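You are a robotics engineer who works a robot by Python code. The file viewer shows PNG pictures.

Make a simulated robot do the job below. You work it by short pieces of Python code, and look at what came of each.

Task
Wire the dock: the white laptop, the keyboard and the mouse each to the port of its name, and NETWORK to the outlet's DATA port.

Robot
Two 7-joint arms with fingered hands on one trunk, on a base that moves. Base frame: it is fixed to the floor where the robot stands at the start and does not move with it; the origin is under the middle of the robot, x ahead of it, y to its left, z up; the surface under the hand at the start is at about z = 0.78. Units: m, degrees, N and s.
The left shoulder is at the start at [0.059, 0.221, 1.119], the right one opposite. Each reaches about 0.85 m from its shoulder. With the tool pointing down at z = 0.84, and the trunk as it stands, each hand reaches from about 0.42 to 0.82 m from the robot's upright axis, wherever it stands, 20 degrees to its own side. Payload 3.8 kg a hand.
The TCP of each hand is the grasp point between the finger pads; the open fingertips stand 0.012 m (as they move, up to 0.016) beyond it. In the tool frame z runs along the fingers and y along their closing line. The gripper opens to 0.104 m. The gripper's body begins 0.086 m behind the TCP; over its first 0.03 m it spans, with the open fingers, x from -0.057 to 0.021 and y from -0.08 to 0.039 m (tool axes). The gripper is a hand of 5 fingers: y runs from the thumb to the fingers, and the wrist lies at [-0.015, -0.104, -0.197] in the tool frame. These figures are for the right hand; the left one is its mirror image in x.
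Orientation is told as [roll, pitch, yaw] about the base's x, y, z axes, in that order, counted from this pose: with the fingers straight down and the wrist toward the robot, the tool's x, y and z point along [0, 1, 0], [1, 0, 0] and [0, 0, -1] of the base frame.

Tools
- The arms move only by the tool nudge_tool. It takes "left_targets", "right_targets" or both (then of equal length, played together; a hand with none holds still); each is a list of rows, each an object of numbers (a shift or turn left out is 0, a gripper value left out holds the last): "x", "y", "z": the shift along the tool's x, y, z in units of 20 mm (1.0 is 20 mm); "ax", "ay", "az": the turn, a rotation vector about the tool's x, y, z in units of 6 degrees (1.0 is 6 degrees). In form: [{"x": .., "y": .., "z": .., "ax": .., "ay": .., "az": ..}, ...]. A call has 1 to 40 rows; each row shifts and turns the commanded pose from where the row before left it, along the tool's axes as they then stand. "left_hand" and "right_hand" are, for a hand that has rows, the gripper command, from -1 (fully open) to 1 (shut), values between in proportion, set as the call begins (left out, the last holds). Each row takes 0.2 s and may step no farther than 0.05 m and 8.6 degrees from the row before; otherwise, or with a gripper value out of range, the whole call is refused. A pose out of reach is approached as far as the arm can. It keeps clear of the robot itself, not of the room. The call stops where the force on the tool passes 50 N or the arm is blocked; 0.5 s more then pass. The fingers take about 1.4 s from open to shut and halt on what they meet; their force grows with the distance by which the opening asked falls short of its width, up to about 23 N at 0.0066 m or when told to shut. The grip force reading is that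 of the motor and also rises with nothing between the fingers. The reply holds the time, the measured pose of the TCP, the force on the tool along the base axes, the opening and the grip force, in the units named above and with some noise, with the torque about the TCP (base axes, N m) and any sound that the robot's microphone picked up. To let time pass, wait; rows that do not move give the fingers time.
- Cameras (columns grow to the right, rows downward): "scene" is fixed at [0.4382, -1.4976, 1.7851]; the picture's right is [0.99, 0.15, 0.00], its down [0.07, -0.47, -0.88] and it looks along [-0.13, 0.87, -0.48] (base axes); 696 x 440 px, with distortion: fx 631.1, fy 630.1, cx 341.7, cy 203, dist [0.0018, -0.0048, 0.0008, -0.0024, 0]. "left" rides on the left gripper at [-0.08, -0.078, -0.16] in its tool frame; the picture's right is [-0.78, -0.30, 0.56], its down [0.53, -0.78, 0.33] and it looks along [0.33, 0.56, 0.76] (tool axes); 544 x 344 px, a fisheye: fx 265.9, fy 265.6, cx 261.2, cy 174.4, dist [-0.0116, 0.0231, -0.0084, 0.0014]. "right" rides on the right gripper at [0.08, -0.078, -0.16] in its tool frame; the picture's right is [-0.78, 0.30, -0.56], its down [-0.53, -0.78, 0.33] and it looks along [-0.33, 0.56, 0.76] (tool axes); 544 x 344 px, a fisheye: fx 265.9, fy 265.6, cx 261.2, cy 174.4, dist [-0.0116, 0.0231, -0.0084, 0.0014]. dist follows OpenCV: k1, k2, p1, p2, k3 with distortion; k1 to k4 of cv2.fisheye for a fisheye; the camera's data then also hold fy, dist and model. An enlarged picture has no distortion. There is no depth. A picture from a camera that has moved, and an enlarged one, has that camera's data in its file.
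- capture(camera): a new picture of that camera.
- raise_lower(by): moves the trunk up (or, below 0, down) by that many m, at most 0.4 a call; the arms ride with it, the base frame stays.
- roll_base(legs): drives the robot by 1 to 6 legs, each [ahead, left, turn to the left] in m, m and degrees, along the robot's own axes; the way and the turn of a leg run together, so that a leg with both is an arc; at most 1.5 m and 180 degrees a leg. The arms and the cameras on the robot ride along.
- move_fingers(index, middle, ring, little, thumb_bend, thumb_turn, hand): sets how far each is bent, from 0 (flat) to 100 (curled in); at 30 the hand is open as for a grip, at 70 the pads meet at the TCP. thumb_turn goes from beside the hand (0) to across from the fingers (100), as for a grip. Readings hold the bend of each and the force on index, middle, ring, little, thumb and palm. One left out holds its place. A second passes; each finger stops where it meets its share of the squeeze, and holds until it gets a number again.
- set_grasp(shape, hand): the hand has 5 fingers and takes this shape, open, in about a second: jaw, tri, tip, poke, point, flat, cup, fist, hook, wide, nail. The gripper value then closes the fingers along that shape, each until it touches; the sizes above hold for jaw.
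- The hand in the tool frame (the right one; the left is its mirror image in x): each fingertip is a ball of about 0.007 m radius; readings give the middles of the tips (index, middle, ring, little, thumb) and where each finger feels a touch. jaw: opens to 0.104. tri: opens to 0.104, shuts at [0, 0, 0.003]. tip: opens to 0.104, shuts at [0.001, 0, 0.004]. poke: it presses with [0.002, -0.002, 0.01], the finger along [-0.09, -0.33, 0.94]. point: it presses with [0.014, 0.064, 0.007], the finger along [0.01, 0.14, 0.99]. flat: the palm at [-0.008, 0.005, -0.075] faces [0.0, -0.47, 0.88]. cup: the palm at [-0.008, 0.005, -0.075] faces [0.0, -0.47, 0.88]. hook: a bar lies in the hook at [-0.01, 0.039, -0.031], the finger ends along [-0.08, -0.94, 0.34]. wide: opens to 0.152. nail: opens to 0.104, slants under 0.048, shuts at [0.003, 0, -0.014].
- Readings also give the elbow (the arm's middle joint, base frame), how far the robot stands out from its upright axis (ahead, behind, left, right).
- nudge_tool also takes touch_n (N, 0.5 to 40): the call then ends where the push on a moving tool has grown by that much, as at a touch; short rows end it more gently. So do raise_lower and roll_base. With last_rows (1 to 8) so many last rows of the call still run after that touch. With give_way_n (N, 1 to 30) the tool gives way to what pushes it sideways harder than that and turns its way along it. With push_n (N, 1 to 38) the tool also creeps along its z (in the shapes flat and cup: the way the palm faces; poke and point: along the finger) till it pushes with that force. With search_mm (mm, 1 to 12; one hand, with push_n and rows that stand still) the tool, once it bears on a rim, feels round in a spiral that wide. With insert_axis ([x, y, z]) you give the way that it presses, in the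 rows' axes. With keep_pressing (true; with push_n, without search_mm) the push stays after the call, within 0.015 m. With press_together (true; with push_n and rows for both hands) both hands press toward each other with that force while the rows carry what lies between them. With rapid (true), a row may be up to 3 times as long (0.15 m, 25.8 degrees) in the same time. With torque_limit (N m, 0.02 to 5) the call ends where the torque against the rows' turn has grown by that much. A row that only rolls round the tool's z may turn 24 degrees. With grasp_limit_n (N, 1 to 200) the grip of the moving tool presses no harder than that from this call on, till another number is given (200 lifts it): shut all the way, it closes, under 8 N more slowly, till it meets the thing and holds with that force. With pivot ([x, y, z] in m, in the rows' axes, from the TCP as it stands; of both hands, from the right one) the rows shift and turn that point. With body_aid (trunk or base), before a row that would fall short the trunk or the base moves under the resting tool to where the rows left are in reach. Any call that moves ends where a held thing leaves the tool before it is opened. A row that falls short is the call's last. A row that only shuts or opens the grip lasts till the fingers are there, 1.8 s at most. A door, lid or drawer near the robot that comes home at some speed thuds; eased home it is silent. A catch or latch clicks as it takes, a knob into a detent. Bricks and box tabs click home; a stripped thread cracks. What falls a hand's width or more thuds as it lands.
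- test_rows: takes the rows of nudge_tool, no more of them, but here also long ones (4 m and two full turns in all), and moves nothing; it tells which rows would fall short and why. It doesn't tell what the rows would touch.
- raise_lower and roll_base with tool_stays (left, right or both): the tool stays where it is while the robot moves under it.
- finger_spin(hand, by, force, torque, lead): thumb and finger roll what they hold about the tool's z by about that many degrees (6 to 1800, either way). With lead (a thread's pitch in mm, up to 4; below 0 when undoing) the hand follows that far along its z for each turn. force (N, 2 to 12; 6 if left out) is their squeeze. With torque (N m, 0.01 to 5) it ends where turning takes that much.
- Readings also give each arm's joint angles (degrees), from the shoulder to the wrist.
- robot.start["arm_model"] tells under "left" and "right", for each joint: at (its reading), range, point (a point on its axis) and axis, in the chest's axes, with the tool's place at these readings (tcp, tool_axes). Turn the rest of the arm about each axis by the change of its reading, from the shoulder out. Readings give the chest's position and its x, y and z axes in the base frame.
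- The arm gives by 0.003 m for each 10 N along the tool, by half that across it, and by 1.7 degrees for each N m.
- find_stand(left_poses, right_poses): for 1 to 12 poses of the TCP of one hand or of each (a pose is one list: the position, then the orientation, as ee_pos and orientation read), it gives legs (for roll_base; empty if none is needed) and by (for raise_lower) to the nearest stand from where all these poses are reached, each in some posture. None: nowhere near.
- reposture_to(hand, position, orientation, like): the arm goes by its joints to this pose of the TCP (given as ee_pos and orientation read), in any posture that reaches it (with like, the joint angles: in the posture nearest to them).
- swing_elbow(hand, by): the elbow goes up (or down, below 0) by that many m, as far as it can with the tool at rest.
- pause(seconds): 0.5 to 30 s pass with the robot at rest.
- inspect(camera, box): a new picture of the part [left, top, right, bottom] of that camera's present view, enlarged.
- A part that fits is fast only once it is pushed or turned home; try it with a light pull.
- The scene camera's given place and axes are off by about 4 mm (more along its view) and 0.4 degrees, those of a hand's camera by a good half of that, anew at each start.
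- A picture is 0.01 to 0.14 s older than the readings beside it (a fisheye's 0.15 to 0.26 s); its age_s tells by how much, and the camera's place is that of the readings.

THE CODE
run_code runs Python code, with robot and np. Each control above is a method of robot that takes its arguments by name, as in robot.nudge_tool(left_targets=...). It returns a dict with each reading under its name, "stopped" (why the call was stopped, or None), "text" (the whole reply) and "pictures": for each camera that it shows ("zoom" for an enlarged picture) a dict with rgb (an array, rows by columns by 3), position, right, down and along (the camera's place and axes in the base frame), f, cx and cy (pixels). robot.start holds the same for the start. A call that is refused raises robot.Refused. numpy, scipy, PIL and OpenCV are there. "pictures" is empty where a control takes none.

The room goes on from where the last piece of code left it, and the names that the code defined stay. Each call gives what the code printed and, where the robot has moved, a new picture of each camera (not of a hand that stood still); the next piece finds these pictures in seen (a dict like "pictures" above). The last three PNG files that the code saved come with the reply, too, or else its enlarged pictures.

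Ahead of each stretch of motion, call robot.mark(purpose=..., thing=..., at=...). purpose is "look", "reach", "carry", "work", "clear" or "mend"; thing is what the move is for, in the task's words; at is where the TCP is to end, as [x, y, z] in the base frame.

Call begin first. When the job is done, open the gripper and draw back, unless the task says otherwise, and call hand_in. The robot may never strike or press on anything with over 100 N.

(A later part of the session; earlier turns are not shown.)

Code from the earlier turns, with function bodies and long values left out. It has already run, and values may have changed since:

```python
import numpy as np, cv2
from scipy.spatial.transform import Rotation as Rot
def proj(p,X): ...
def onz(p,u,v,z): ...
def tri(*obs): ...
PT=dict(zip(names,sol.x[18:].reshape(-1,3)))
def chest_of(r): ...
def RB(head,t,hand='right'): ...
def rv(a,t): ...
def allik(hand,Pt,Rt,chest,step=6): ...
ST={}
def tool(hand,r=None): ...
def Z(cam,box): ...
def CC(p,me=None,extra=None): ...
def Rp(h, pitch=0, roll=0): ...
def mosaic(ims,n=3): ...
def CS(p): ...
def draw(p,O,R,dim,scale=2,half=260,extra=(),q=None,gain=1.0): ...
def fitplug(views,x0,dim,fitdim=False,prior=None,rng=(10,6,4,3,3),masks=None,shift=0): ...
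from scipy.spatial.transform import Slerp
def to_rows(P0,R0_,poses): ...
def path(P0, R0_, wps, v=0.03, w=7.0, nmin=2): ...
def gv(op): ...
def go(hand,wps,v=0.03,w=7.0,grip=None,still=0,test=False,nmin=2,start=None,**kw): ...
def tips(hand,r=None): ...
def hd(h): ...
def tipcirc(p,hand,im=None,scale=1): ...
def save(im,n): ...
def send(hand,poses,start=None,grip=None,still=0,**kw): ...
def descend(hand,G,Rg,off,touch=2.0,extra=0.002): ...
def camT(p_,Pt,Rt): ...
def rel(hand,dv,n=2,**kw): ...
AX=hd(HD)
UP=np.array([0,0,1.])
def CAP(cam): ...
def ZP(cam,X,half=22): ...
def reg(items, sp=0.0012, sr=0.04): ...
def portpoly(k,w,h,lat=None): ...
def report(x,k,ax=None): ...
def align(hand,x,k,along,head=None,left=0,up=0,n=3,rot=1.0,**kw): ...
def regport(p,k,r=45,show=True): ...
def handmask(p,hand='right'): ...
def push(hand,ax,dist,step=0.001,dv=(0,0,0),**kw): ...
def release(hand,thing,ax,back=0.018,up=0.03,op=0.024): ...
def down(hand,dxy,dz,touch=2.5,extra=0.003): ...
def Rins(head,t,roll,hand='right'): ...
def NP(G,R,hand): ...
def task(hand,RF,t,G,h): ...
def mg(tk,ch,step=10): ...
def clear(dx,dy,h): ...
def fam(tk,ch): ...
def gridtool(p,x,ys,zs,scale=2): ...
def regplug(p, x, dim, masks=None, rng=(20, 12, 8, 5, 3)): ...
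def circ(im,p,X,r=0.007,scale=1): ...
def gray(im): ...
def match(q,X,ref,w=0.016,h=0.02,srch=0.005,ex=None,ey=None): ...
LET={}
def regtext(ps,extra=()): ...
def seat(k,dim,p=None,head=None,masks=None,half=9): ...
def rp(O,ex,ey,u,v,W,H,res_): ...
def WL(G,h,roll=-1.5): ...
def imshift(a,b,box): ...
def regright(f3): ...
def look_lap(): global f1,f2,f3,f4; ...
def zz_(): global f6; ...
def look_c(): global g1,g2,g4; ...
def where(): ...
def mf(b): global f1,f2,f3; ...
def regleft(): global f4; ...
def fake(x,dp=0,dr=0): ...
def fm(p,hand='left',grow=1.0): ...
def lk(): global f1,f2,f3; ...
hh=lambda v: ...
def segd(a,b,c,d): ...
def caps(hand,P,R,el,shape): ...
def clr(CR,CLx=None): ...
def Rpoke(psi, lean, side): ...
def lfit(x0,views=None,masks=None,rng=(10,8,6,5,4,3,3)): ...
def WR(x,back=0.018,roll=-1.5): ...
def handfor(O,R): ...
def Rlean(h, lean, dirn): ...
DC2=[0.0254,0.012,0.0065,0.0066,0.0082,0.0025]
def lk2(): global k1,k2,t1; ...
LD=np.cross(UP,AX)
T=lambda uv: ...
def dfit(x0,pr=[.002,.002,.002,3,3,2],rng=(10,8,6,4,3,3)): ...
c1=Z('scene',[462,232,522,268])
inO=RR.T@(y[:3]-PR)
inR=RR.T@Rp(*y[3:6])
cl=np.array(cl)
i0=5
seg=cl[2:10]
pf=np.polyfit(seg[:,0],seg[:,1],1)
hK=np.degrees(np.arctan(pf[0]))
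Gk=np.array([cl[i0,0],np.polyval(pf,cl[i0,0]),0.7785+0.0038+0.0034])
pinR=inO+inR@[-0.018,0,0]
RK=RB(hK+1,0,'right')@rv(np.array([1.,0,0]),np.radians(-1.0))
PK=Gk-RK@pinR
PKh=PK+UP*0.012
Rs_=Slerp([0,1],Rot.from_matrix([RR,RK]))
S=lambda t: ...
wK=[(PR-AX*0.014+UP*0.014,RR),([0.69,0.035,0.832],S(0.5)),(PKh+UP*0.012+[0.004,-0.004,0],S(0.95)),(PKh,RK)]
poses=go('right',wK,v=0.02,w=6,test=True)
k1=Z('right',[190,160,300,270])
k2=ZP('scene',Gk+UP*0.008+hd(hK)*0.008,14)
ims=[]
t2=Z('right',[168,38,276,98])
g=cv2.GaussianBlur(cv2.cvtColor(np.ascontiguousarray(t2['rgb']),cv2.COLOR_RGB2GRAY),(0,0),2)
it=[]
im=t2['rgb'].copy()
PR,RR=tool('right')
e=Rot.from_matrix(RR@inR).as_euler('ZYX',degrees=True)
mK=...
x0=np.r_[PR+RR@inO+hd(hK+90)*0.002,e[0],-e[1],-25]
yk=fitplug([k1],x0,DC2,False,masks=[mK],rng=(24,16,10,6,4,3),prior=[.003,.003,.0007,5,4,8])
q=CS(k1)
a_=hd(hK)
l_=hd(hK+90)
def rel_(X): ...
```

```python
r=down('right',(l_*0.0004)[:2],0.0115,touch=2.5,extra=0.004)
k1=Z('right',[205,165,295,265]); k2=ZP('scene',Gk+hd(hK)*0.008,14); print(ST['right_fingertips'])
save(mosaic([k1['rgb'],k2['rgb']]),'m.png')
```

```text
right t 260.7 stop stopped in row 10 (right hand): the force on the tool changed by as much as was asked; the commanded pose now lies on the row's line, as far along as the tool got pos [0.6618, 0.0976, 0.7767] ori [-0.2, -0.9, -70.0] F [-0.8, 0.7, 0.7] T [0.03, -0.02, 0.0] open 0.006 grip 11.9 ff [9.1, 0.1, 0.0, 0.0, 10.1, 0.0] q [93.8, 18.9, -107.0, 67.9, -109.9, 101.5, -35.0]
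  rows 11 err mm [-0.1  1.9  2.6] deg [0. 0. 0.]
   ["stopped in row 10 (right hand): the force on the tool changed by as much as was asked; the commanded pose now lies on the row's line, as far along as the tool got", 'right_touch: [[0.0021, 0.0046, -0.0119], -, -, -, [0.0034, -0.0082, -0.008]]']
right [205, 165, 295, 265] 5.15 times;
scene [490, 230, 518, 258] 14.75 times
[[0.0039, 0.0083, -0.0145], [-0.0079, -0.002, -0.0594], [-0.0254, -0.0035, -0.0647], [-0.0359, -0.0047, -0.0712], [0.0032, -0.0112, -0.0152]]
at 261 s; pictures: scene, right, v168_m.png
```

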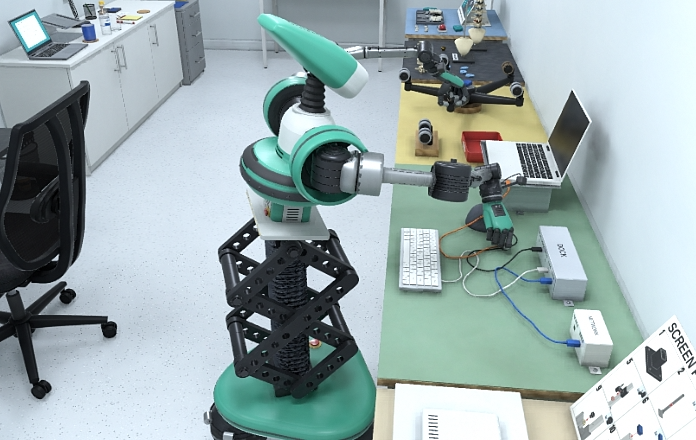

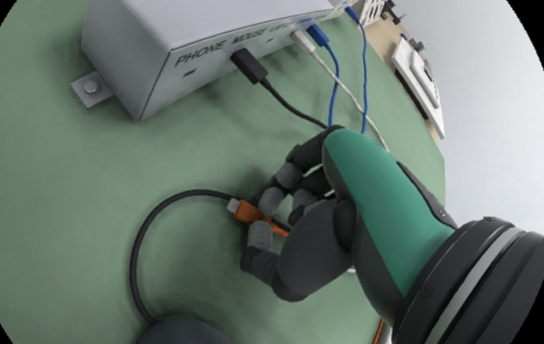

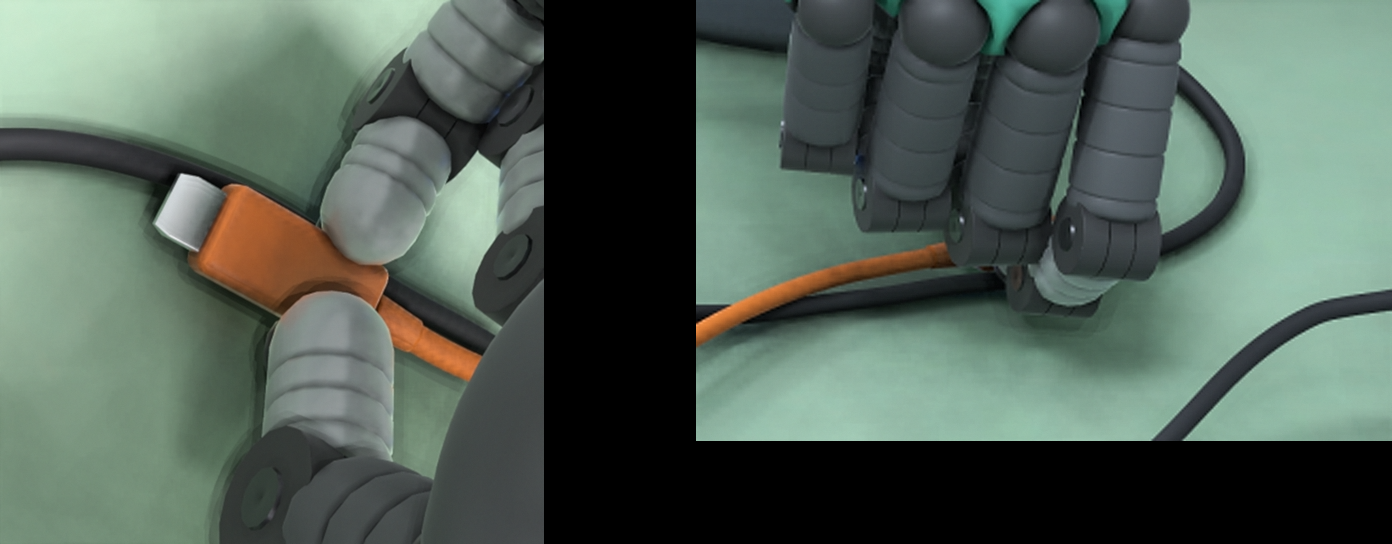

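```python
t2=Z('right',[176,26,284,86]); g=cv2.GaussianBlur(cv2.cvtColor(np.ascontiguousarray(t2['rgb']),cv2.COLOR_RGB2GRAY),(0,0),2); it=[]; imp=t2['rgb'].copy()
for k in ('PHONE','LAPTOP'):
    u,v=proj(CC(t2),PT[k])[0].astype(int); w=g[v-10:v+18,u-14:u+15]; j,i=np.unravel_index(w.argmin(),w.shape); a,b=u-14+i,v-10+j
    for _ in range(3):
        a0,b0=int(round(a)),int(round(b)); w=g[b0-12:b0+13,a0-28:a0+29].astype(float); wt=np.clip((np.median(w)+w.min())/2-w,0,None); yy_,xx=np.mgrid[-12:13,-28:29]; a=a0+(wt*xx).sum()/wt.sum(); b=b0+(wt*yy_).sum()/wt.sum()
    it.append((t2,PT[k],a,b)); cv2.circle(imp,(int(a),int(b)),2,(255,0,0),1)
reg(it)
PR,RR=tool('right')
mK=[[(268,345),(290,305),(332,290),(372,303),(395,348),(395,544),(262,544)],[(318,215),(345,115),(455,125),(430,220),(390,268),(345,256)]]
x0=yk[:6].copy(); x0[2]-=0.012
yk=fitplug([k1],x0,DC2,False,masks=[mK],rng=(24,16,10,6,4,3),prior=[.003,.003,.001,5,4,8]); print((RR.T@(yk[:3]-PR)*1000).round(1))
q=CS(k1); print('plug axis at pinch',rel_(yk[:3]+Rp(*yk[3:6])@[-0.018,0,0]),'front',rel_(yk[:3]))
for u,v in ((60,145),(130,160),(430,312),(470,338)): print('cord',rel_(onz(q,u,v,0.7804)))
t3=Z('right',[128,38,188,98]); c2=Z('scene',[527,218,551,238])
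save(mosaic([draw(k1,yk[:3],Rp(*yk[3:6]),DC2,2,272),t3['rgb'],c2['rgb']]),'m.png')
```

```text
right [176, 26, 284, 86] 4.35 times;
reg [-0.06  1.76 -0.29] [-0.01 -0.    0.01] [-0.1  0.6 -0.  -0.7]
fit [0.6801 0.1085 0.785 ] [ 20.7  -2.7 -12.4] [25.4 12.   6.5  6.6  8.2  2.5] med px 0.38 n 94 shift [[0.0, -0.0]]
[20.9 -3.9 -8.4]
plug axis at pinch [-1.1, 2.2, 0.2] front [16.8, 2.8, -0.7]
cord [37.7, 2.6, -5.3]
cord [28.6, -1.0, -5.3]
cord [-21.6, -6.7, -5.3]
cord [-29.4, -6.8, -5.3]
right [128, 38, 188, 98] 6.37 times;
scene [527, 218, 551, 238] 14.75 times
at 261 s; pictures: v169_m.png
```

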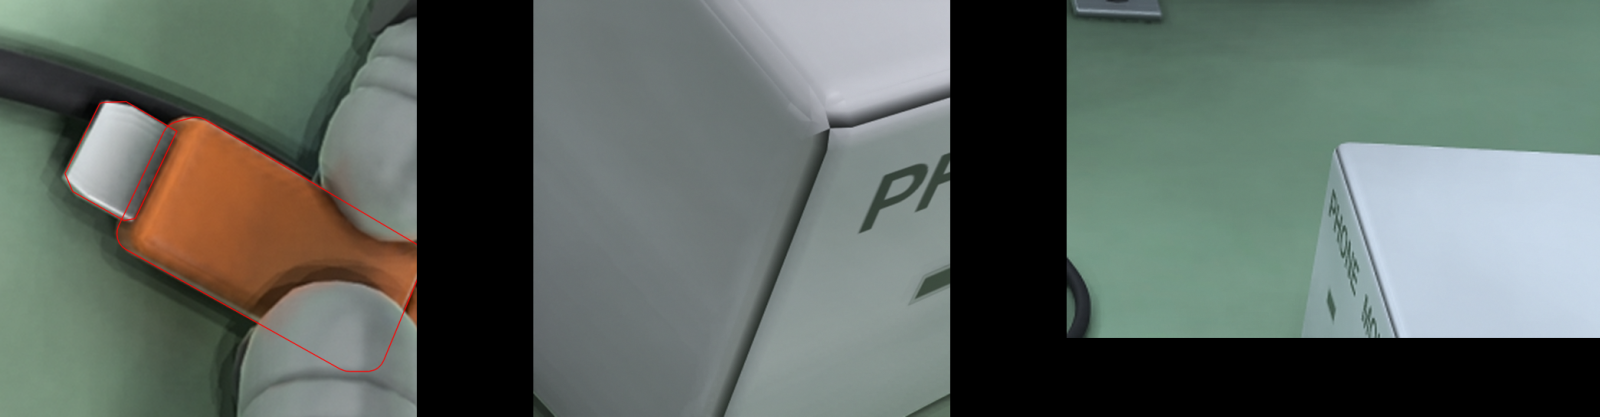

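```python
X,e=tri((CS(t3),385,167),(CS(c2),353,196)); print(X,e, ((X-PT['PHONE'])@AX*1000).round(1),((X-PT['PHONE'])@LD*1000).round(1))
print([ (nm,Xl.round(4)) for nm,(Xl,_) in LET.items()])
ims=[]
DA_=PT['PHONE']+LD*((X-PT['PHONE'])@LD); 
for dl,c_ in ((0,(255,0,0)),(0.002,(0,0,255))):
    pass
zD=np.mean([Xl[2] for Xl,_ in LET.values()])
for p in (t3,c2):
    im=cv2.resize(p['rgb'],None,fx=2,fy=2,interpolation=cv2.INTER_CUBIC)
    for dl,c_ in ((0,(255,0,0)),(0.002,(0,0,255))):
        A_=DA_+LD*dl; A_[2]=zD
        for L in ([A_+AX*0.03,A_,A_-LD*0.03],[A_,A_-UP*0.03]): cv2.polylines(im,[((proj(CS(p),np.array(L))+0.5)*2).astype(np.int32)],False,c_,1)
    u,v=(proj(CS(p),A_)[0]*2).astype(int); ims.append(cv2.copyMakeBorder(im,300,300,300,300,0)[v:v+600,u:u+600])
save(mosaic(ims),'m.png')
```

```text
[0.7663 0.1217 0.846 ] [0.2, 0.2] 2.0 27.5
[('D', array([0.809 , 0.0202, 0.8493])), ('O', array([0.8097, 0.0038, 0.8493])), ('C', array([ 0.8104, -0.0122,  0.8493])), ('K', array([ 0.811 , -0.0286,  0.8493]))]
at 261 s; pictures: v170_m.png
```

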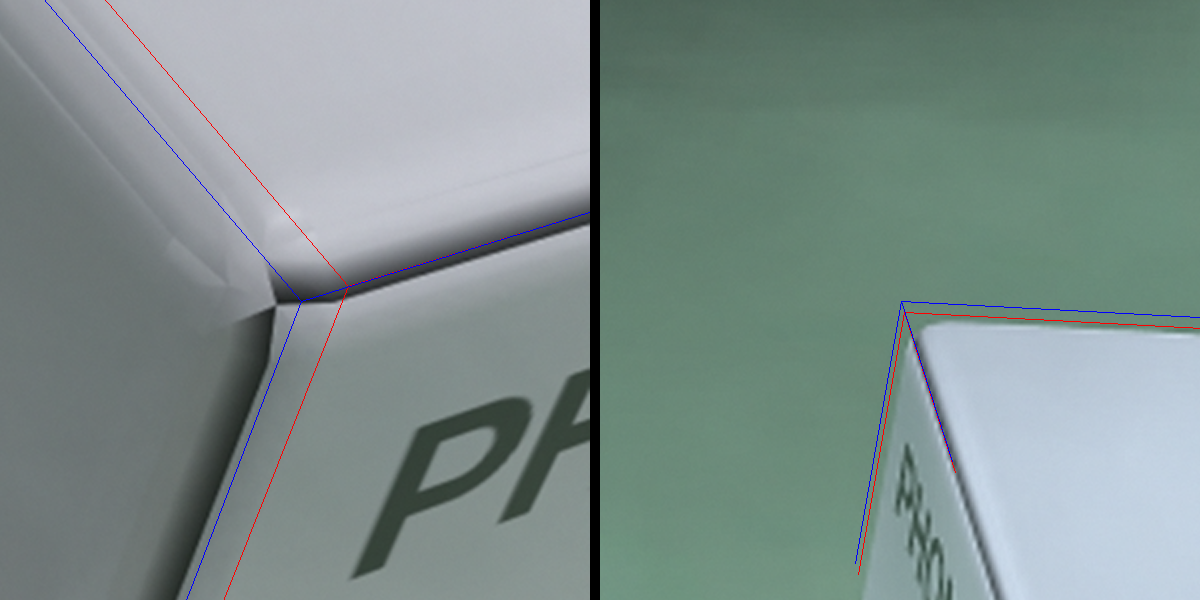

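```python
APD=PT['PHONE']+LD*0.0292; APD[2]=0.8484; hD=137.4; aD=hd(hD); lD=hd(hD+90); print(APD)
pinR=np.array([0.003,-0.0015,-0.0085])
RD=RB(hD,0,'right')@rv(np.array([1.,0,0]),np.radians(-1.0)); PD=APD-aD*0.0025+UP*0.0036-RD@pinR; PDh=PD+UP*0.011
PR,RR=tool('right'); Rs_=Slerp([0,1],Rot.from_matrix([RR,RD])); S=lambda t:Rs_(t).as_matrix()
wD=[(PR+UP*0.02,S(0.03)),([0.69,0.10,0.86],S(0.35)),(PDh+UP*0.016+[-0.012,0,0],S(0.85)),(PDh,RD)]
poses=go('right',wD,v=0.02,w=7.5,test=True); ch=chest_of(ST); q=np.array(ST['right_joint angles'])
for P_,R_ in poses:
    o=allik('right',P_,R_,ch,6); o=[x for x in o if x[1][5]>0 and x[1][0]>40]
    if not o: print('no ik',P_); continue
    b=min(o,key=lambda x:np.linalg.norm(x[1]-q)-1*min(x[0],25)); q=b[1]; CR=caps('right',P_,R_,b[2],'nail')
    print(P_.round(3),round(b[0]),q.round(0),b[2].round(2),'cam',CR[0][1].round(2),'idx',CR[-1][2].round(3))
```

```text
[0.7642 0.1233 0.8484]
19 every row is in reach
right fingertips at the last pose, as now bent (base frame): [[0.771, 0.128, 0.869], [0.772, 0.112, 0.913], [0.783, 0.099, 0.92], [0.791, 0.09, 0.926], [0.758, 0.113, 0.869]]
[0.662 0.098 0.785] 14 [  95.   19. -108.   69. -109.  101.  -36.] [ 0.49 -0.1   1.09] cam [0.71 0.2  0.94] idx [0.675 0.077 0.8  ]
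[0.662 0.098 0.8  ] 14 [  98.   21. -109.   73. -109.  101.  -38.] [ 0.5 -0.1  1.1] cam [0.7  0.2  0.96] idx [0.677 0.078 0.815]
[0.664 0.098 0.815] 16 [ 101.   23. -111.   78. -110.   99.  -42.] [ 0.5  -0.12  1.12] cam [0.69 0.21 0.97] idx [0.681 0.08  0.831]
[0.669 0.098 0.83 ] 19 [ 104.   25. -112.   82. -111.   96.  -47.] [ 0.5  -0.13  1.13] cam [0.68 0.21 0.99] idx [0.688 0.083 0.846]
[0.675 0.099 0.843] 21 [ 107.   27. -113.   85. -113.   94.  -52.] [ 0.5  -0.14  1.14] cam [0.67 0.21 1.  ] idx [0.696 0.086 0.859]
[0.682 0.099 0.853] 25 [ 109.   29. -114.   87. -114.   90.  -58.] [ 0.5  -0.15  1.15] cam [0.67 0.21 1.01] idx [0.704 0.089 0.869]
[0.689 0.1   0.859] 29 [ 110.   31. -114.   89. -116.   86.  -64.] [ 0.5  -0.16  1.16] cam [0.66 0.21 1.02] idx [0.712 0.092 0.875]
[0.695 0.101 0.862] 32 [ 111.   33. -115.   91. -118.   82.  -70.] [ 0.5  -0.17  1.16] cam [0.65 0.21 1.02] idx [0.719 0.096 0.877]
[0.703 0.103 0.864] 32 [ 111.   35. -115.   92. -119.   77.  -76.] [ 0.5  -0.18  1.16] cam [0.65 0.2  1.02] idx [0.727 0.101 0.879]
[0.712 0.106 0.866] 31 [ 112.   36. -116.   92. -120.   73.  -82.] [ 0.5  -0.19  1.16] cam [0.65 0.2  1.02] idx [0.736 0.107 0.881]
[0.72  0.11  0.867] 32 [ 112.   38. -115.   91. -121.   67.  -90.] [ 0.49 -0.19  1.16] cam [0.64 0.19 1.03] idx [0.744 0.114 0.883]
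[0.729 0.113 0.868] 32 [ 112.   39. -115.   90. -120.   62.  -97.] [ 0.49 -0.2   1.16] cam [0.64 0.19 1.03] idx [0.753 0.12  0.884]
[0.738 0.116 0.869] 32 [ 111.   40. -115.   88. -118.   57. -106.] [ 0.49 -0.2   1.16] cam [0.64 0.18 1.03] idx [0.76  0.126 0.885]
[0.746 0.119 0.87 ] 33 [ 110.   41. -114.   86. -116.   52. -115.] [ 0.49 -0.21  1.15] cam [0.64 0.17 1.03] idx [0.767 0.131 0.885]
[0.753 0.12  0.87 ] 34 [ 110.   41. -113.   83. -111.   47. -126.] [ 0.49 -0.21  1.15] cam [0.65 0.16 1.03] idx [0.773 0.135 0.886]
[0.759 0.121 0.87 ] 34 [ 109.   42. -113.   81. -105.   43. -138.] [ 0.49 -0.21  1.15] cam [0.65 0.15 1.03] idx [0.777 0.138 0.885]
[0.764 0.121 0.865] 20 [ 107.   42. -111.   77.  -98.   40. -152.] [ 0.49 -0.21  1.14] cam [0.65 0.13 1.02] idx [0.78 0.14 0.88]
[0.768 0.121 0.857] 7 [ 105.   41. -110.   74.  -91.   38. -165.] [ 0.49 -0.21  1.13] cam [0.65 0.12 1.02] idx [0.781 0.141 0.873]
[0.769 0.121 0.855] 2 [ 104.   41. -110.   72.  -88.   38. -170.] [ 0.49 -0.21  1.13] cam [0.66 0.12 1.01] idx [0.782 0.142 0.87 ]
at 261 s; pictures: scene
```

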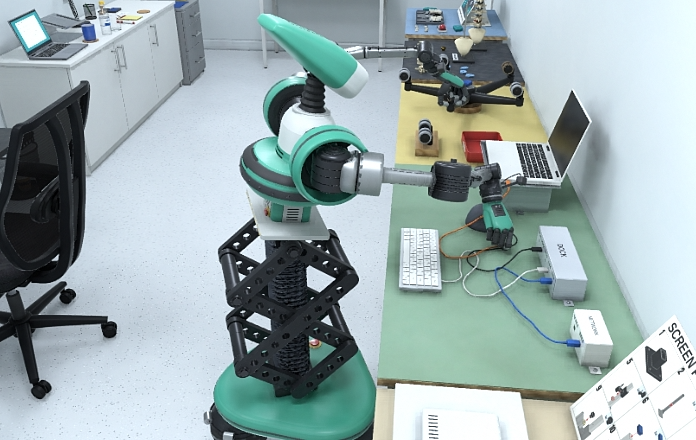

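```python
hD2=132.5; RD=RB(hD2,0,'right')@rv(np.array([1.,0,0]),np.radians(-1.0)); PD=APD-aD*0.002+UP*0.0036-RD@pinR; PDh=PD+UP*0.011
Rs_=Slerp([0,1],Rot.from_matrix([RR,RD])); S=lambda t:Rs_(t).as_matrix()
wD=[(PR+UP*0.02,S(0.03)),([0.69,0.10,0.86],S(0.35)),(PDh+UP*0.016+[-0.012,0,0],S(0.88)),(PDh,RD)]
robot.mark(purpose='mend',thing='laptop cable plug',at=PD.tolist())
r=go('right',wD,v=0.02,w=7.5,still=2); print(ST['right_fingertips'])
k1=Z('right',[195,160,305,280]); k2=ZP('scene',APD+UP*0.008,14)
ims=[]; edD=[np.array([APD+AX*0.03,APD,APD-LD*0.03]),np.array([APD,APD-UP*0.03])]
for p in (k1,k2):
    im=tipcirc(p,'right')
    for L in edD: cv2.polylines(im,[proj(CC(p),L).astype(np.int32)],False,(255,0,0),1)
    ims.append(im)
save(mosaic(ims),'m.png')
```

```text
right t 264.8 stop None pos [0.7688, 0.1197, 0.8546] ori [-0.2, -1.3, 42.4] F [-0.8, 0.1, -0.9] T [0.0, 0.04, 0.02] open 0.0054 grip 12.0 ff [9.6, 0.0, 0.0, 0.0, 10.0, 0.0] q [101.8, 42.3, -105.2, 75.3, -98.2, 40.4, -159.1]
  rows 20 err mm [-0.1 -1.2  0.1] deg [ 0.05 -0.36 -0.1 ]
   ["right joints allow a turn about the tool's z of: [110.0, 0.0]", 'right_touch: [[0.0032, 0.0048, -0.0119], -, -, -, [0.0003, -0.0071, -0.0079]]']
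[[0.0037, 0.0096, -0.0144], [-0.0079, -0.002, -0.0594], [-0.0254, -0.0035, -0.0647], [-0.0359, -0.0047, -0.0712], [0.0032, -0.0112, -0.0152]]
right [195, 160, 305, 280] 4.21 times;
scene [525, 208, 553, 236] 14.75 times
at 265 s; pictures: scene, right, v171_m.png
```

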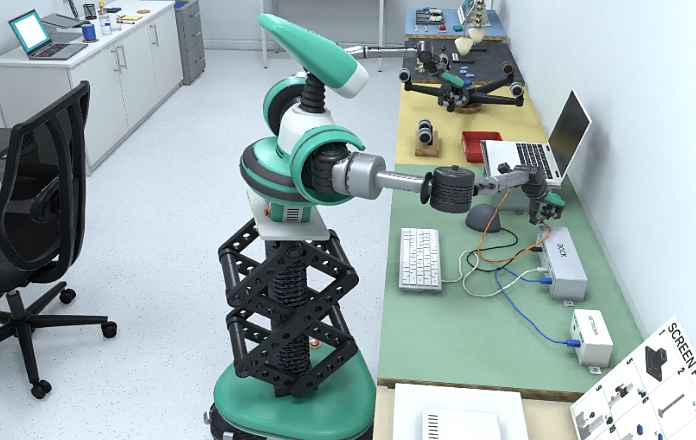

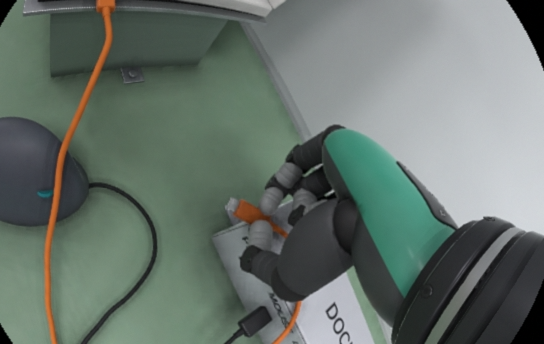

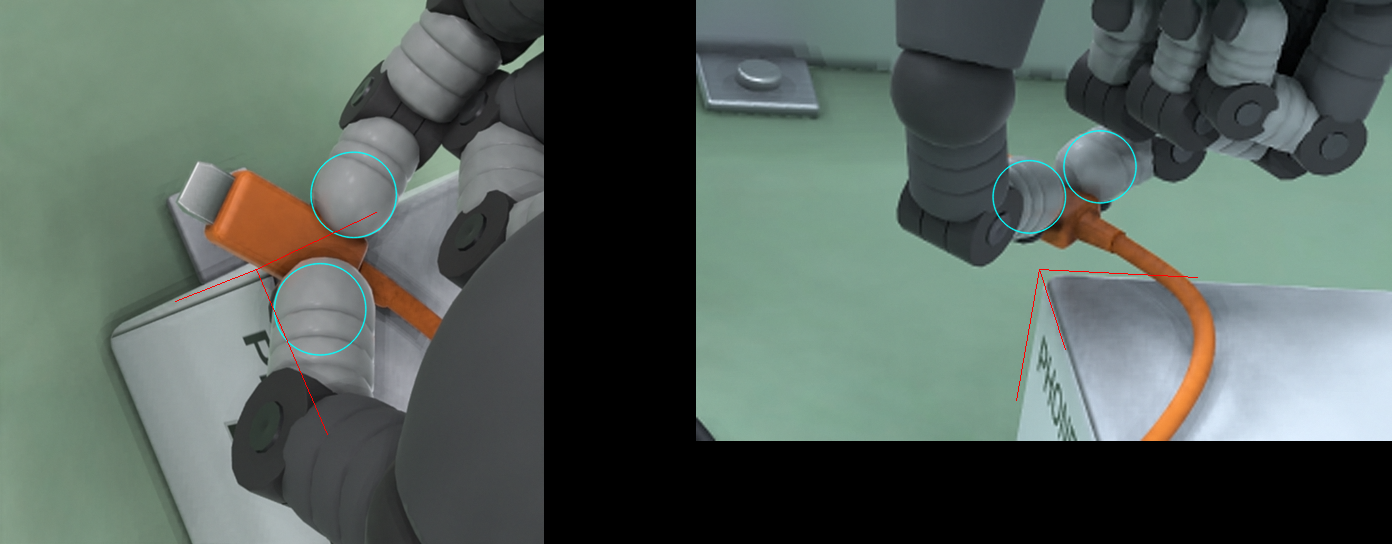

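```python
def relD(X): d=X-APD; return [round(float(d@w*1000),1) for w in (-aD,lD,UP)]
for nm,X in zip(('index','thumb'),tips('right')[1]): print(nm,'read',relD(X))
for nm,a,b in (('index',(354,193),(1097-696,167)),('thumb',(322,304),(1032-696,196))):
    X,e=tri((CC(k1),*a),(CS(k2),*b)); print(nm,'seen',relD(X),e)
PR,RR=tool('right')
mK=[[(272,300),(288,268),(322,256),(358,268),(376,305),(376,544),(265,544)],[(310,195),(335,115),(425,125),(402,200),(370,240),(335,234)]]
mS3=[[(296,150),(372,150),(370,215),(345,238),(296,245)],[(360,125),(440,125),(440,205),(385,200)],[(385,215),(440,225),(440,260),(385,245)]]
x0=np.r_[PR+RR@np.array([0.021,-0.003,-0.0075]),hD2+1,-3,-15]
yk=fitplug([k1,k2],x0,DC2,False,masks=[mK,mS3],rng=(16,10,6,4,3),prior=[.003,.003,.002,5,4,8],shift=2)
for s in (0,0.018,0.0254): print(s,relD(yk[:3]+Rp(*yk[3:6])@[-s,0,0]))
save(mosaic([draw(k1,yk[:3],Rp(*yk[3:6]),DC2,2,300),draw(k2,yk[:3],Rp(*yk[3:6]),DC2,3,300)]),'m.png')
```

```text
index read [2.9, -10.0, 20.8]
thumb read [1.6, 10.8, 21.1]
index seen [2.7, -10.0, 20.8] [0.3, 0.3]
thumb seen [1.8, 9.9, 21.0] [0.1, 0.1]
fit [0.7546 0.1354 0.8601] [131.3  -6.3  -3.3] [25.4 12.   6.5  6.6  8.2  2.5] med px 0.53 n 102 shift [[1.4, -1.2], [-7.2, 1.8]]
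0 [-15.3, -2.4, 11.7]
0.018 [2.5, -0.4, 13.7]
0.0254 [9.8, 0.4, 14.5]
at 265 s; pictures: v172_m.png
```

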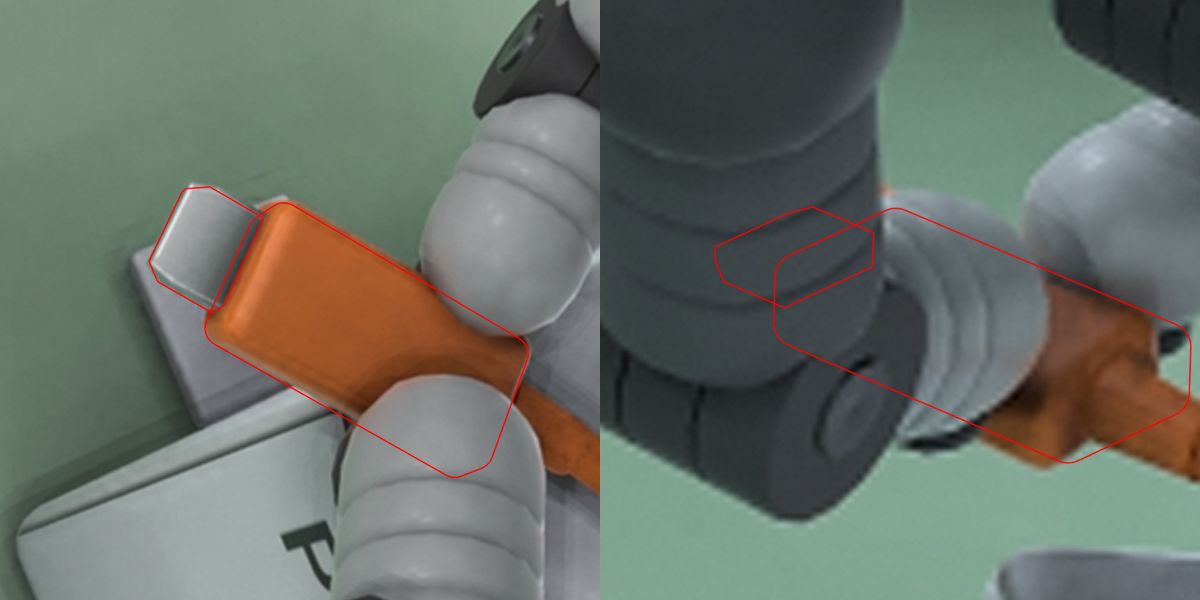

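```python
r=down('right',(-lD*0.0005-aD*0.0005)[:2],0.0085,touch=2.0,extra=0.004)
Pc0=tool('right')[0].copy()
r=rel('right',-UP*0.0035,5,grasp_limit_n=1.5,still=1); print(ST['right_fingertips'],((tool('right')[0]-Pc0)*1000).round(1))
def lkD():
    global k1,k2
    k1=Z('right',[205,165,295,265]); k2=Z('scene',[525,210,553,238])
    for nm,X in zip(('index','thumb'),tips('right')[1]): print(nm,'read',relD(X))
    save(mosaic([k1['rgb'],cv2.resize(k2['rgb'][100:372,250:522],None,fx=2,fy=2,interpolation=cv2.INTER_CUBIC)]),'m.png')
lkD()
```

```text
right t 267.0 stop stopped in row 8 (right hand): the force on the tool changed by as much as was asked; the commanded pose now lies on the row's line, as far along as the tool got pos [0.7691, 0.12, 0.8458] ori [-0.3, -1.3, 42.3] F [-0.3, -0.2, 0.9] T [-0.06, 0.0, 0.04] open 0.0055 grip 12.1 ff [10.3, 0.0, 0.0, 0.0, 10.4, 0.0] q [101.0, 42.0, -105.4, 74.7, -98.6, 39.6, -159.0]
  rows 11 err mm [-0.4  0.3  4. ] deg [-0.07 -0.07 -0.1 ]
   ["stopped in row 8 (right hand): the force on the tool changed by as much as was asked; the commanded pose now lies on the row's line, as far along as the tool got", 'right_touch: [[0.0032, 0.0049, -0.012], -, -, -, [0.0021, -0.0075, -0.0081]]']
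right t 268.6 stop None pos [0.7688, 0.1211, 0.8449] ori [-0.2, -1.3, 42.4] F [0.0, 1.5, 3.3] T [0.01, -0.03, -0.05] open 0.0082 grip 2.0 ff [2.3, 0.0, 0.0, 0.1, 3.3, 0.0] q [100.7, 41.9, -105.4, 74.6, -98.8, 39.3, -158.9]
  rows 6 err mm [-0.3  1.1  2.6] deg [0.07 0.07 0.1 ]
   ['right_touch: [[0.0027, 0.0047, -0.0131], -, -, -, [0.0016, -0.0073, -0.0113]]']
[[0.0029, 0.0104, -0.0138], [-0.0088, -0.0048, -0.0502], [-0.0252, -0.0059, -0.0586], [-0.0365, -0.0072, -0.0653], [0.0035, -0.0119, -0.0166]] [-0.3  1.1 -0.9]
right [205, 165, 295, 265] 5.15 times;
scene [525, 210, 553, 238] 14.75 times
index read [2.8, -11.8, 10.5]
thumb read [0.3, 10.4, 12.8]
at 269 s; pictures: scene, right, v173_m.png
```

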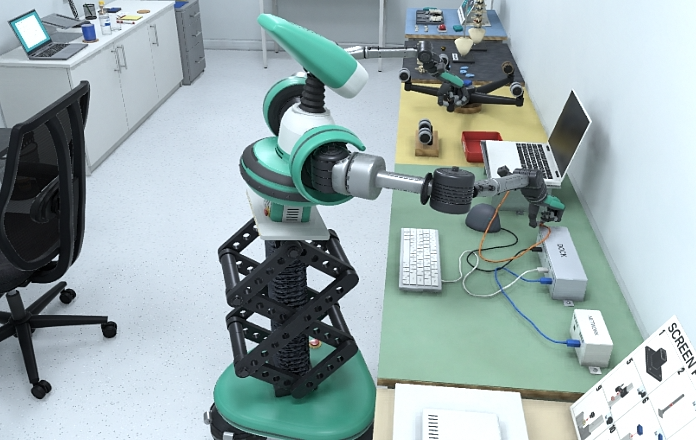

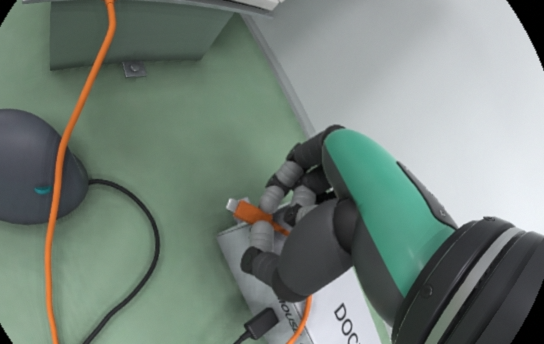

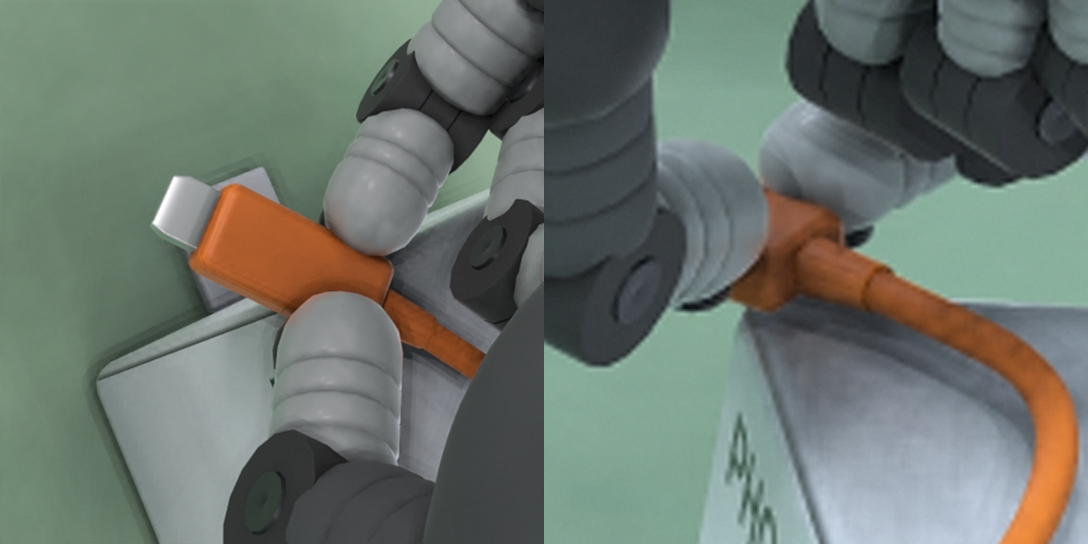

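```python
mK=[[(272,345),(295,305),(338,290),(380,303),(402,348),(402,544),(265,544)],[(322,205),(350,105),(458,120),(432,215),(395,256),(350,250)],[(385,290),(480,350),(480,380),(385,330)]]
mS3=[[(296,165),(360,170),(366,200),(360,232),(338,258),(296,260)],[(356,145),(440,145),(440,225),(400,222),(385,200),(356,194)],[(380,220),(440,235),(440,270),(380,248)]]
best=None
for r0 in (0,-10,-20):
  for p0 in (0,-8):
    Rc=Rp(hD2+1,p0,r0); x0=np.r_[APD-aD*0.002+UP*0.0045+Rc@[0.018,0,0],hD2+1,p0,r0]
    yk=fitplug([k1,k2],x0,DC2,False,masks=[mK,mS3],rng=(12,8,6,4,3),prior=[.003,.003,.002,5,5,8],shift=1.5)
for s in (0,0.018,0.0254): print(s,relD(yk[:3]+Rp(*yk[3:6])@[-s,0,0]))
save(mosaic([draw(k1,yk[:3],Rp(*yk[3:6]),DC2,2,330),draw(k2,yk[:3],Rp(*yk[3:6]),DC2,4,330,edD)]),'m.png')
```

```text
fit [0.7517 0.1349 0.8511] [134.2  -7.   -7.5] [25.4 12.   6.5  6.6  8.2  2.5] med px 0.22 n 117 shift [[-0.6, 0.3], [1.0, -0.4]]
fit [0.7524 0.1351 0.8499] [130.6 -12.9  -0.4] [25.4 12.   6.5  6.6  8.2  2.5] med px 0.41 n 127 shift [[0.4, -0.1], [-3.5, 0.2]]
fit [0.7515 0.1348 0.8516] [134.1  -6.8 -11.6] [25.4 12.   6.5  6.6  8.2  2.5] med px 0.26 n 116 shift [[-0.7, 0.3], [4.1, -0.4]]
fit [0.7524 0.135  0.8499] [131.5 -11.7  -4.7] [25.4 12.   6.5  6.6  8.2  2.5] med px 0.34 n 125 shift [[0.3, -0.1], [-1.0, 0.1]]
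fit [0.7517 0.1349 0.8512] [133.8  -7.4 -11.4] [25.4 12.   6.5  6.6  8.2  2.5] med px 0.3 n 117 shift [[-0.7, 0.3], [1.9, -0.3]]
fit [0.7524 0.135  0.8499] [131.5 -11.7  -4.3] [25.4 12.   6.5  6.6  8.2  2.5] med px 0.34 n 125 shift [[0.4, -0.1], [-1.2, 0.2]]
0 [-16.6, -0.6, 1.5]
0.018 [0.9, 1.2, 5.2]
0.0254 [8.1, 2.0, 6.7]
at 269 s; pictures: v174_m.png
```

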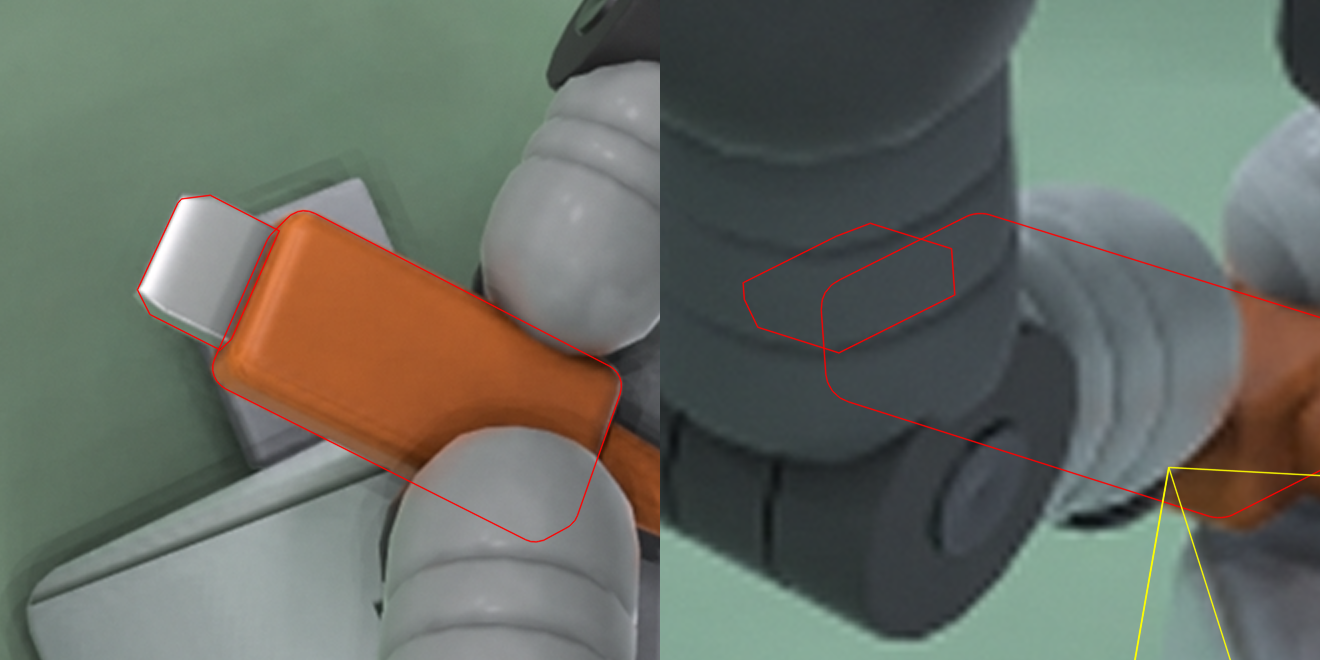

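```python
Pc1=tool('right')[0].copy()
r=rel('right',-aD*0.0015-UP*0.0036,3,grip=gv(0.0113)); dz=(tool('right')[0]-Pc1)[2]; print(dz,ST['right_fingertips'])
k1=Z('right',[205,165,295,265]); ka=k1
if dz<-0.0045 and abs(ST['right_ft_force'][2])<2:
    r=send('right',[],grip=1.0,still=3,grasp_limit_n=13); print(ST['right_fingertips'])
lkD(); save(ka['rgb'],'a.png')
```

```text
right t 269.5 stop None pos [0.7703, 0.1194, 0.8407] ori [-0.2, -1.3, 42.4] F [0.7, 0.8, 3.9] T [0.0, -0.02, -0.01] open 0.0123 grip 0.2 ff [3.7, 0.0, 0.0, 0.0, 0.7, 0.1] q [100.3, 41.9, -105.4, 74.2, -98.7, 38.9, -159.2]
  rows 3 err mm [ 0.4 -0.7 -0.6] deg [0. 0. 0.]
   ['right_touch: [[0.0018, 0.0059, -0.0096], -, -, -, [0.0023, -0.0068, -0.0159]]']
-0.0041999999999999815 [[0.0042, 0.0107, -0.0141], [-0.0078, -0.0027, -0.0521], [-0.0252, -0.0059, -0.0607], [-0.0369, -0.0082, -0.0658], [0.0018, -0.0131, -0.0162]]
right [205, 165, 295, 265] 5.15 times;
right [205, 165, 295, 265] 5.15 times;
scene [525, 210, 553, 238] 14.75 times
index read [3.8, -11.9, 6.6]
thumb read [4.1, 12.0, 8.2]
at 270 s; pictures: scene, right, v175_m.png, v176_a.png
```

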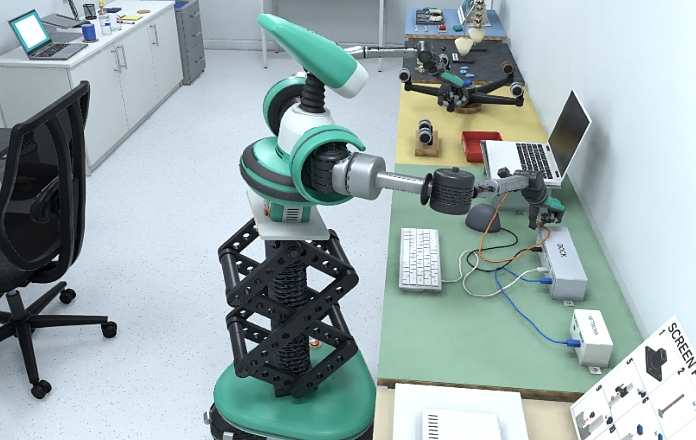

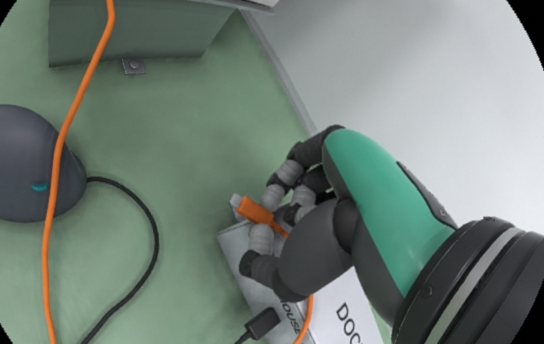

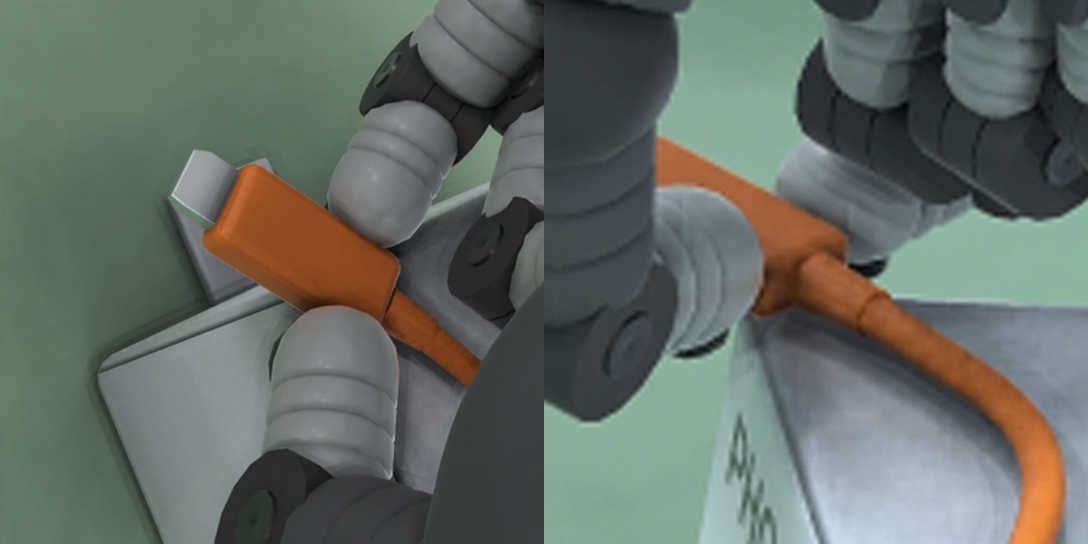

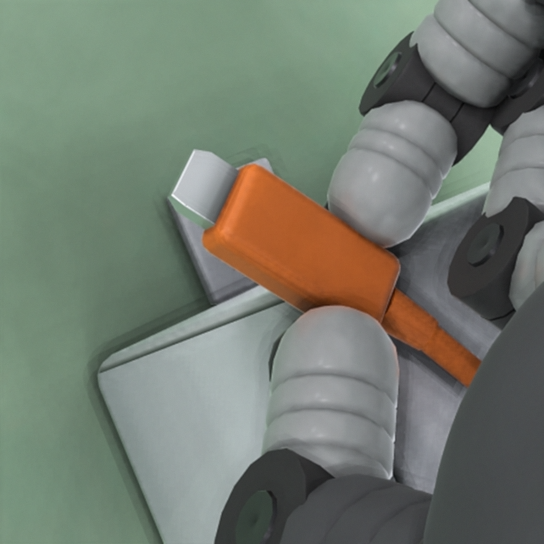

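```python
mK=[[(268,360),(290,320),(335,304),(378,318),(400,360),(400,544),(260,544)],[(326,195),(352,98),(460,112),(436,208),(398,248),(352,242)],[(385,285),(480,350),(480,388),(385,332)]]
mS3=[[(296,188),(335,190),(360,215),(358,250),(338,280),(296,285)],[(362,165),(460,165),(440,240),(404,240),(400,214),(364,196)],[(376,224),(440,245),(440,280),(376,252)]]
Rc=Rp(hD2,0,0); x0=np.r_[APD-aD*0.003+UP*0.004+Rc@[0.018,0,0],hD2,0,0]
yk=fitplug([k1,k2],x0,DC2,False,masks=[mK,mS3],rng=(20,12,8,6,4,3),prior=[.003,.003,.002,5,5,5],shift=1.5)
for s in (0,0.018,0.0254): print(s,relD(yk[:3]+Rp(*yk[3:6])@[-s,0,0]))
Rc=Rp(*yk[3:6])
for nm,a,b in (('index',(381,197),(250+(826-544)/2,100+198/2)),('thumb',(334,368),(250+(697-544)/2,100+255/2))):
    X,e=tri((CC(k1),*a),(CS(k2),*b)); print(nm,'seen',relD(X),e,'in plug',(Rc.T@(X-yk[:3])*1000).round(1))
save(mosaic([draw(k1,yk[:3],Rp(*yk[3:6]),DC2,2,330),tipcirc(k2,'right',draw(k2,yk[:3],Rp(*yk[3:6]),DC2,3,0,edD),3)[400:1060,750:1410]]),'m.png')
```

```text
fit [0.7538 0.1353 0.8524] [129.7  -2.8  -2.6] [25.4 12.   6.5  6.6  8.2  2.5] med px 0.24 n 123 shift [[0.2, -0.2], [-0.4, 0.3]]
0 [-15.8, -1.8, 4.0]
0.018 [2.0, 0.7, 4.9]
0.0254 [9.3, 1.7, 5.2]
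index seen [3.5, -10.1, 7.8] [1.1, 1.1] in plug [-18.2 -11.    2.5]
thumb seen [3.4, 13.4, 8.8] [0.8, 0.8] in plug [-21.2  12.2   4.4]
at 270 s; pictures: v177_m.png
```

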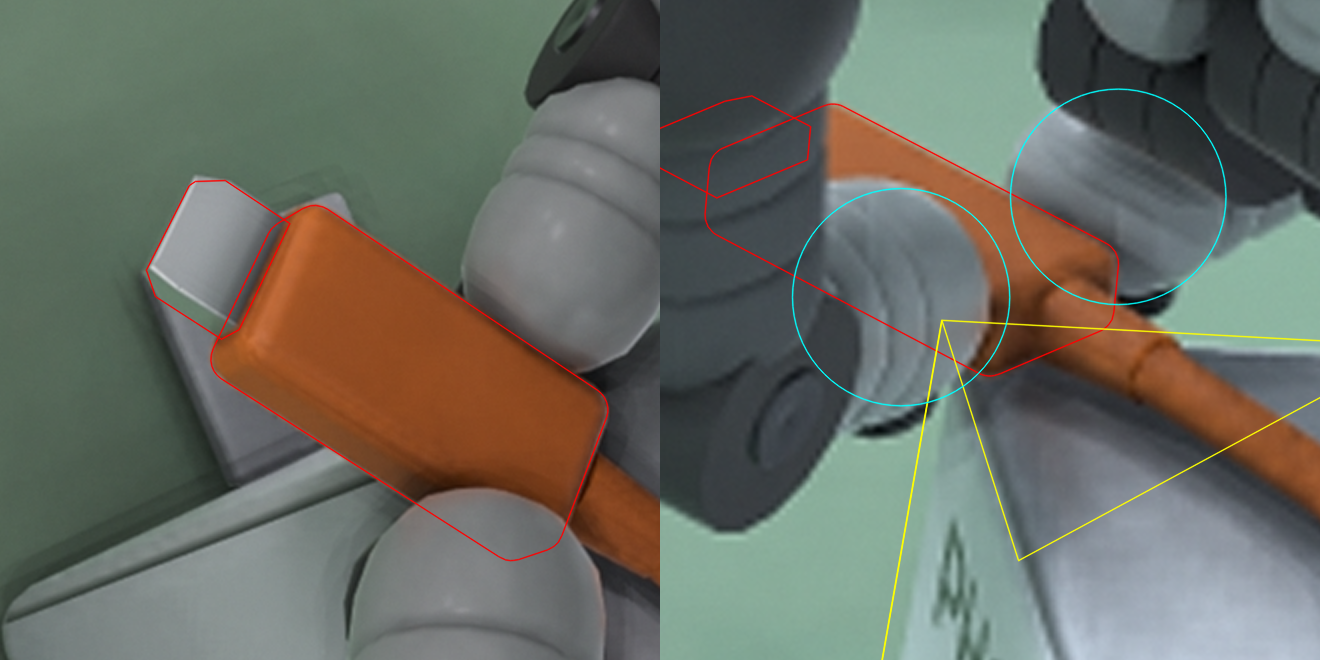

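```python
PR,RR=tool('right'); sh=aD*0.0022-lD*0.0008
poses=[(PR+UP*0.0026+sh*0.3,RR),(PR+UP*0.0026+sh,RR),(PR+UP*0.0013+sh,RR),(PR+sh,RR)]
r=send('right',poses,still=2); print(((tool('right')[0]-PR)*1000).round(1),ST['right_fingertips'])
lkD()
```

```text
right t 270.8 stop None pos [0.7698, 0.1217, 0.8394] ori [-0.2, -1.2, 42.4] F [-0.1, 0.2, 0.0] T [0.0, -0.04, 0.02] open 0.0115 grip 0.2 ff [0.6, 0.0, 0.0, 0.1, 0.3, 0.0] q [100.2, 41.7, -105.4, 74.3, -99.1, 38.9, -158.8]
  rows 6 err mm [ 0.6  0.2 -1.3] deg [-0.07  0.07  0.  ]
   ['right_mean force: [0.4, -0.28, 0.21]', 'right_touch: [[0.0041, 0.0056, -0.014], -, -, -, -]']
[-0.5  2.3 -1.3] [[0.0025, 0.0113, -0.0123], [-0.0078, -0.0027, -0.0521], [-0.0252, -0.0059, -0.0607], [-0.0369, -0.0082, -0.0658], [0.0018, -0.0131, -0.0162]]
right [205, 165, 295, 265] 5.15 times;
scene [525, 210, 553, 238] 14.75 times
index read [3.6, -13.8, 3.5]
thumb read [2.2, 10.6, 6.9]
at 271 s; pictures: scene, v178_m.png
```

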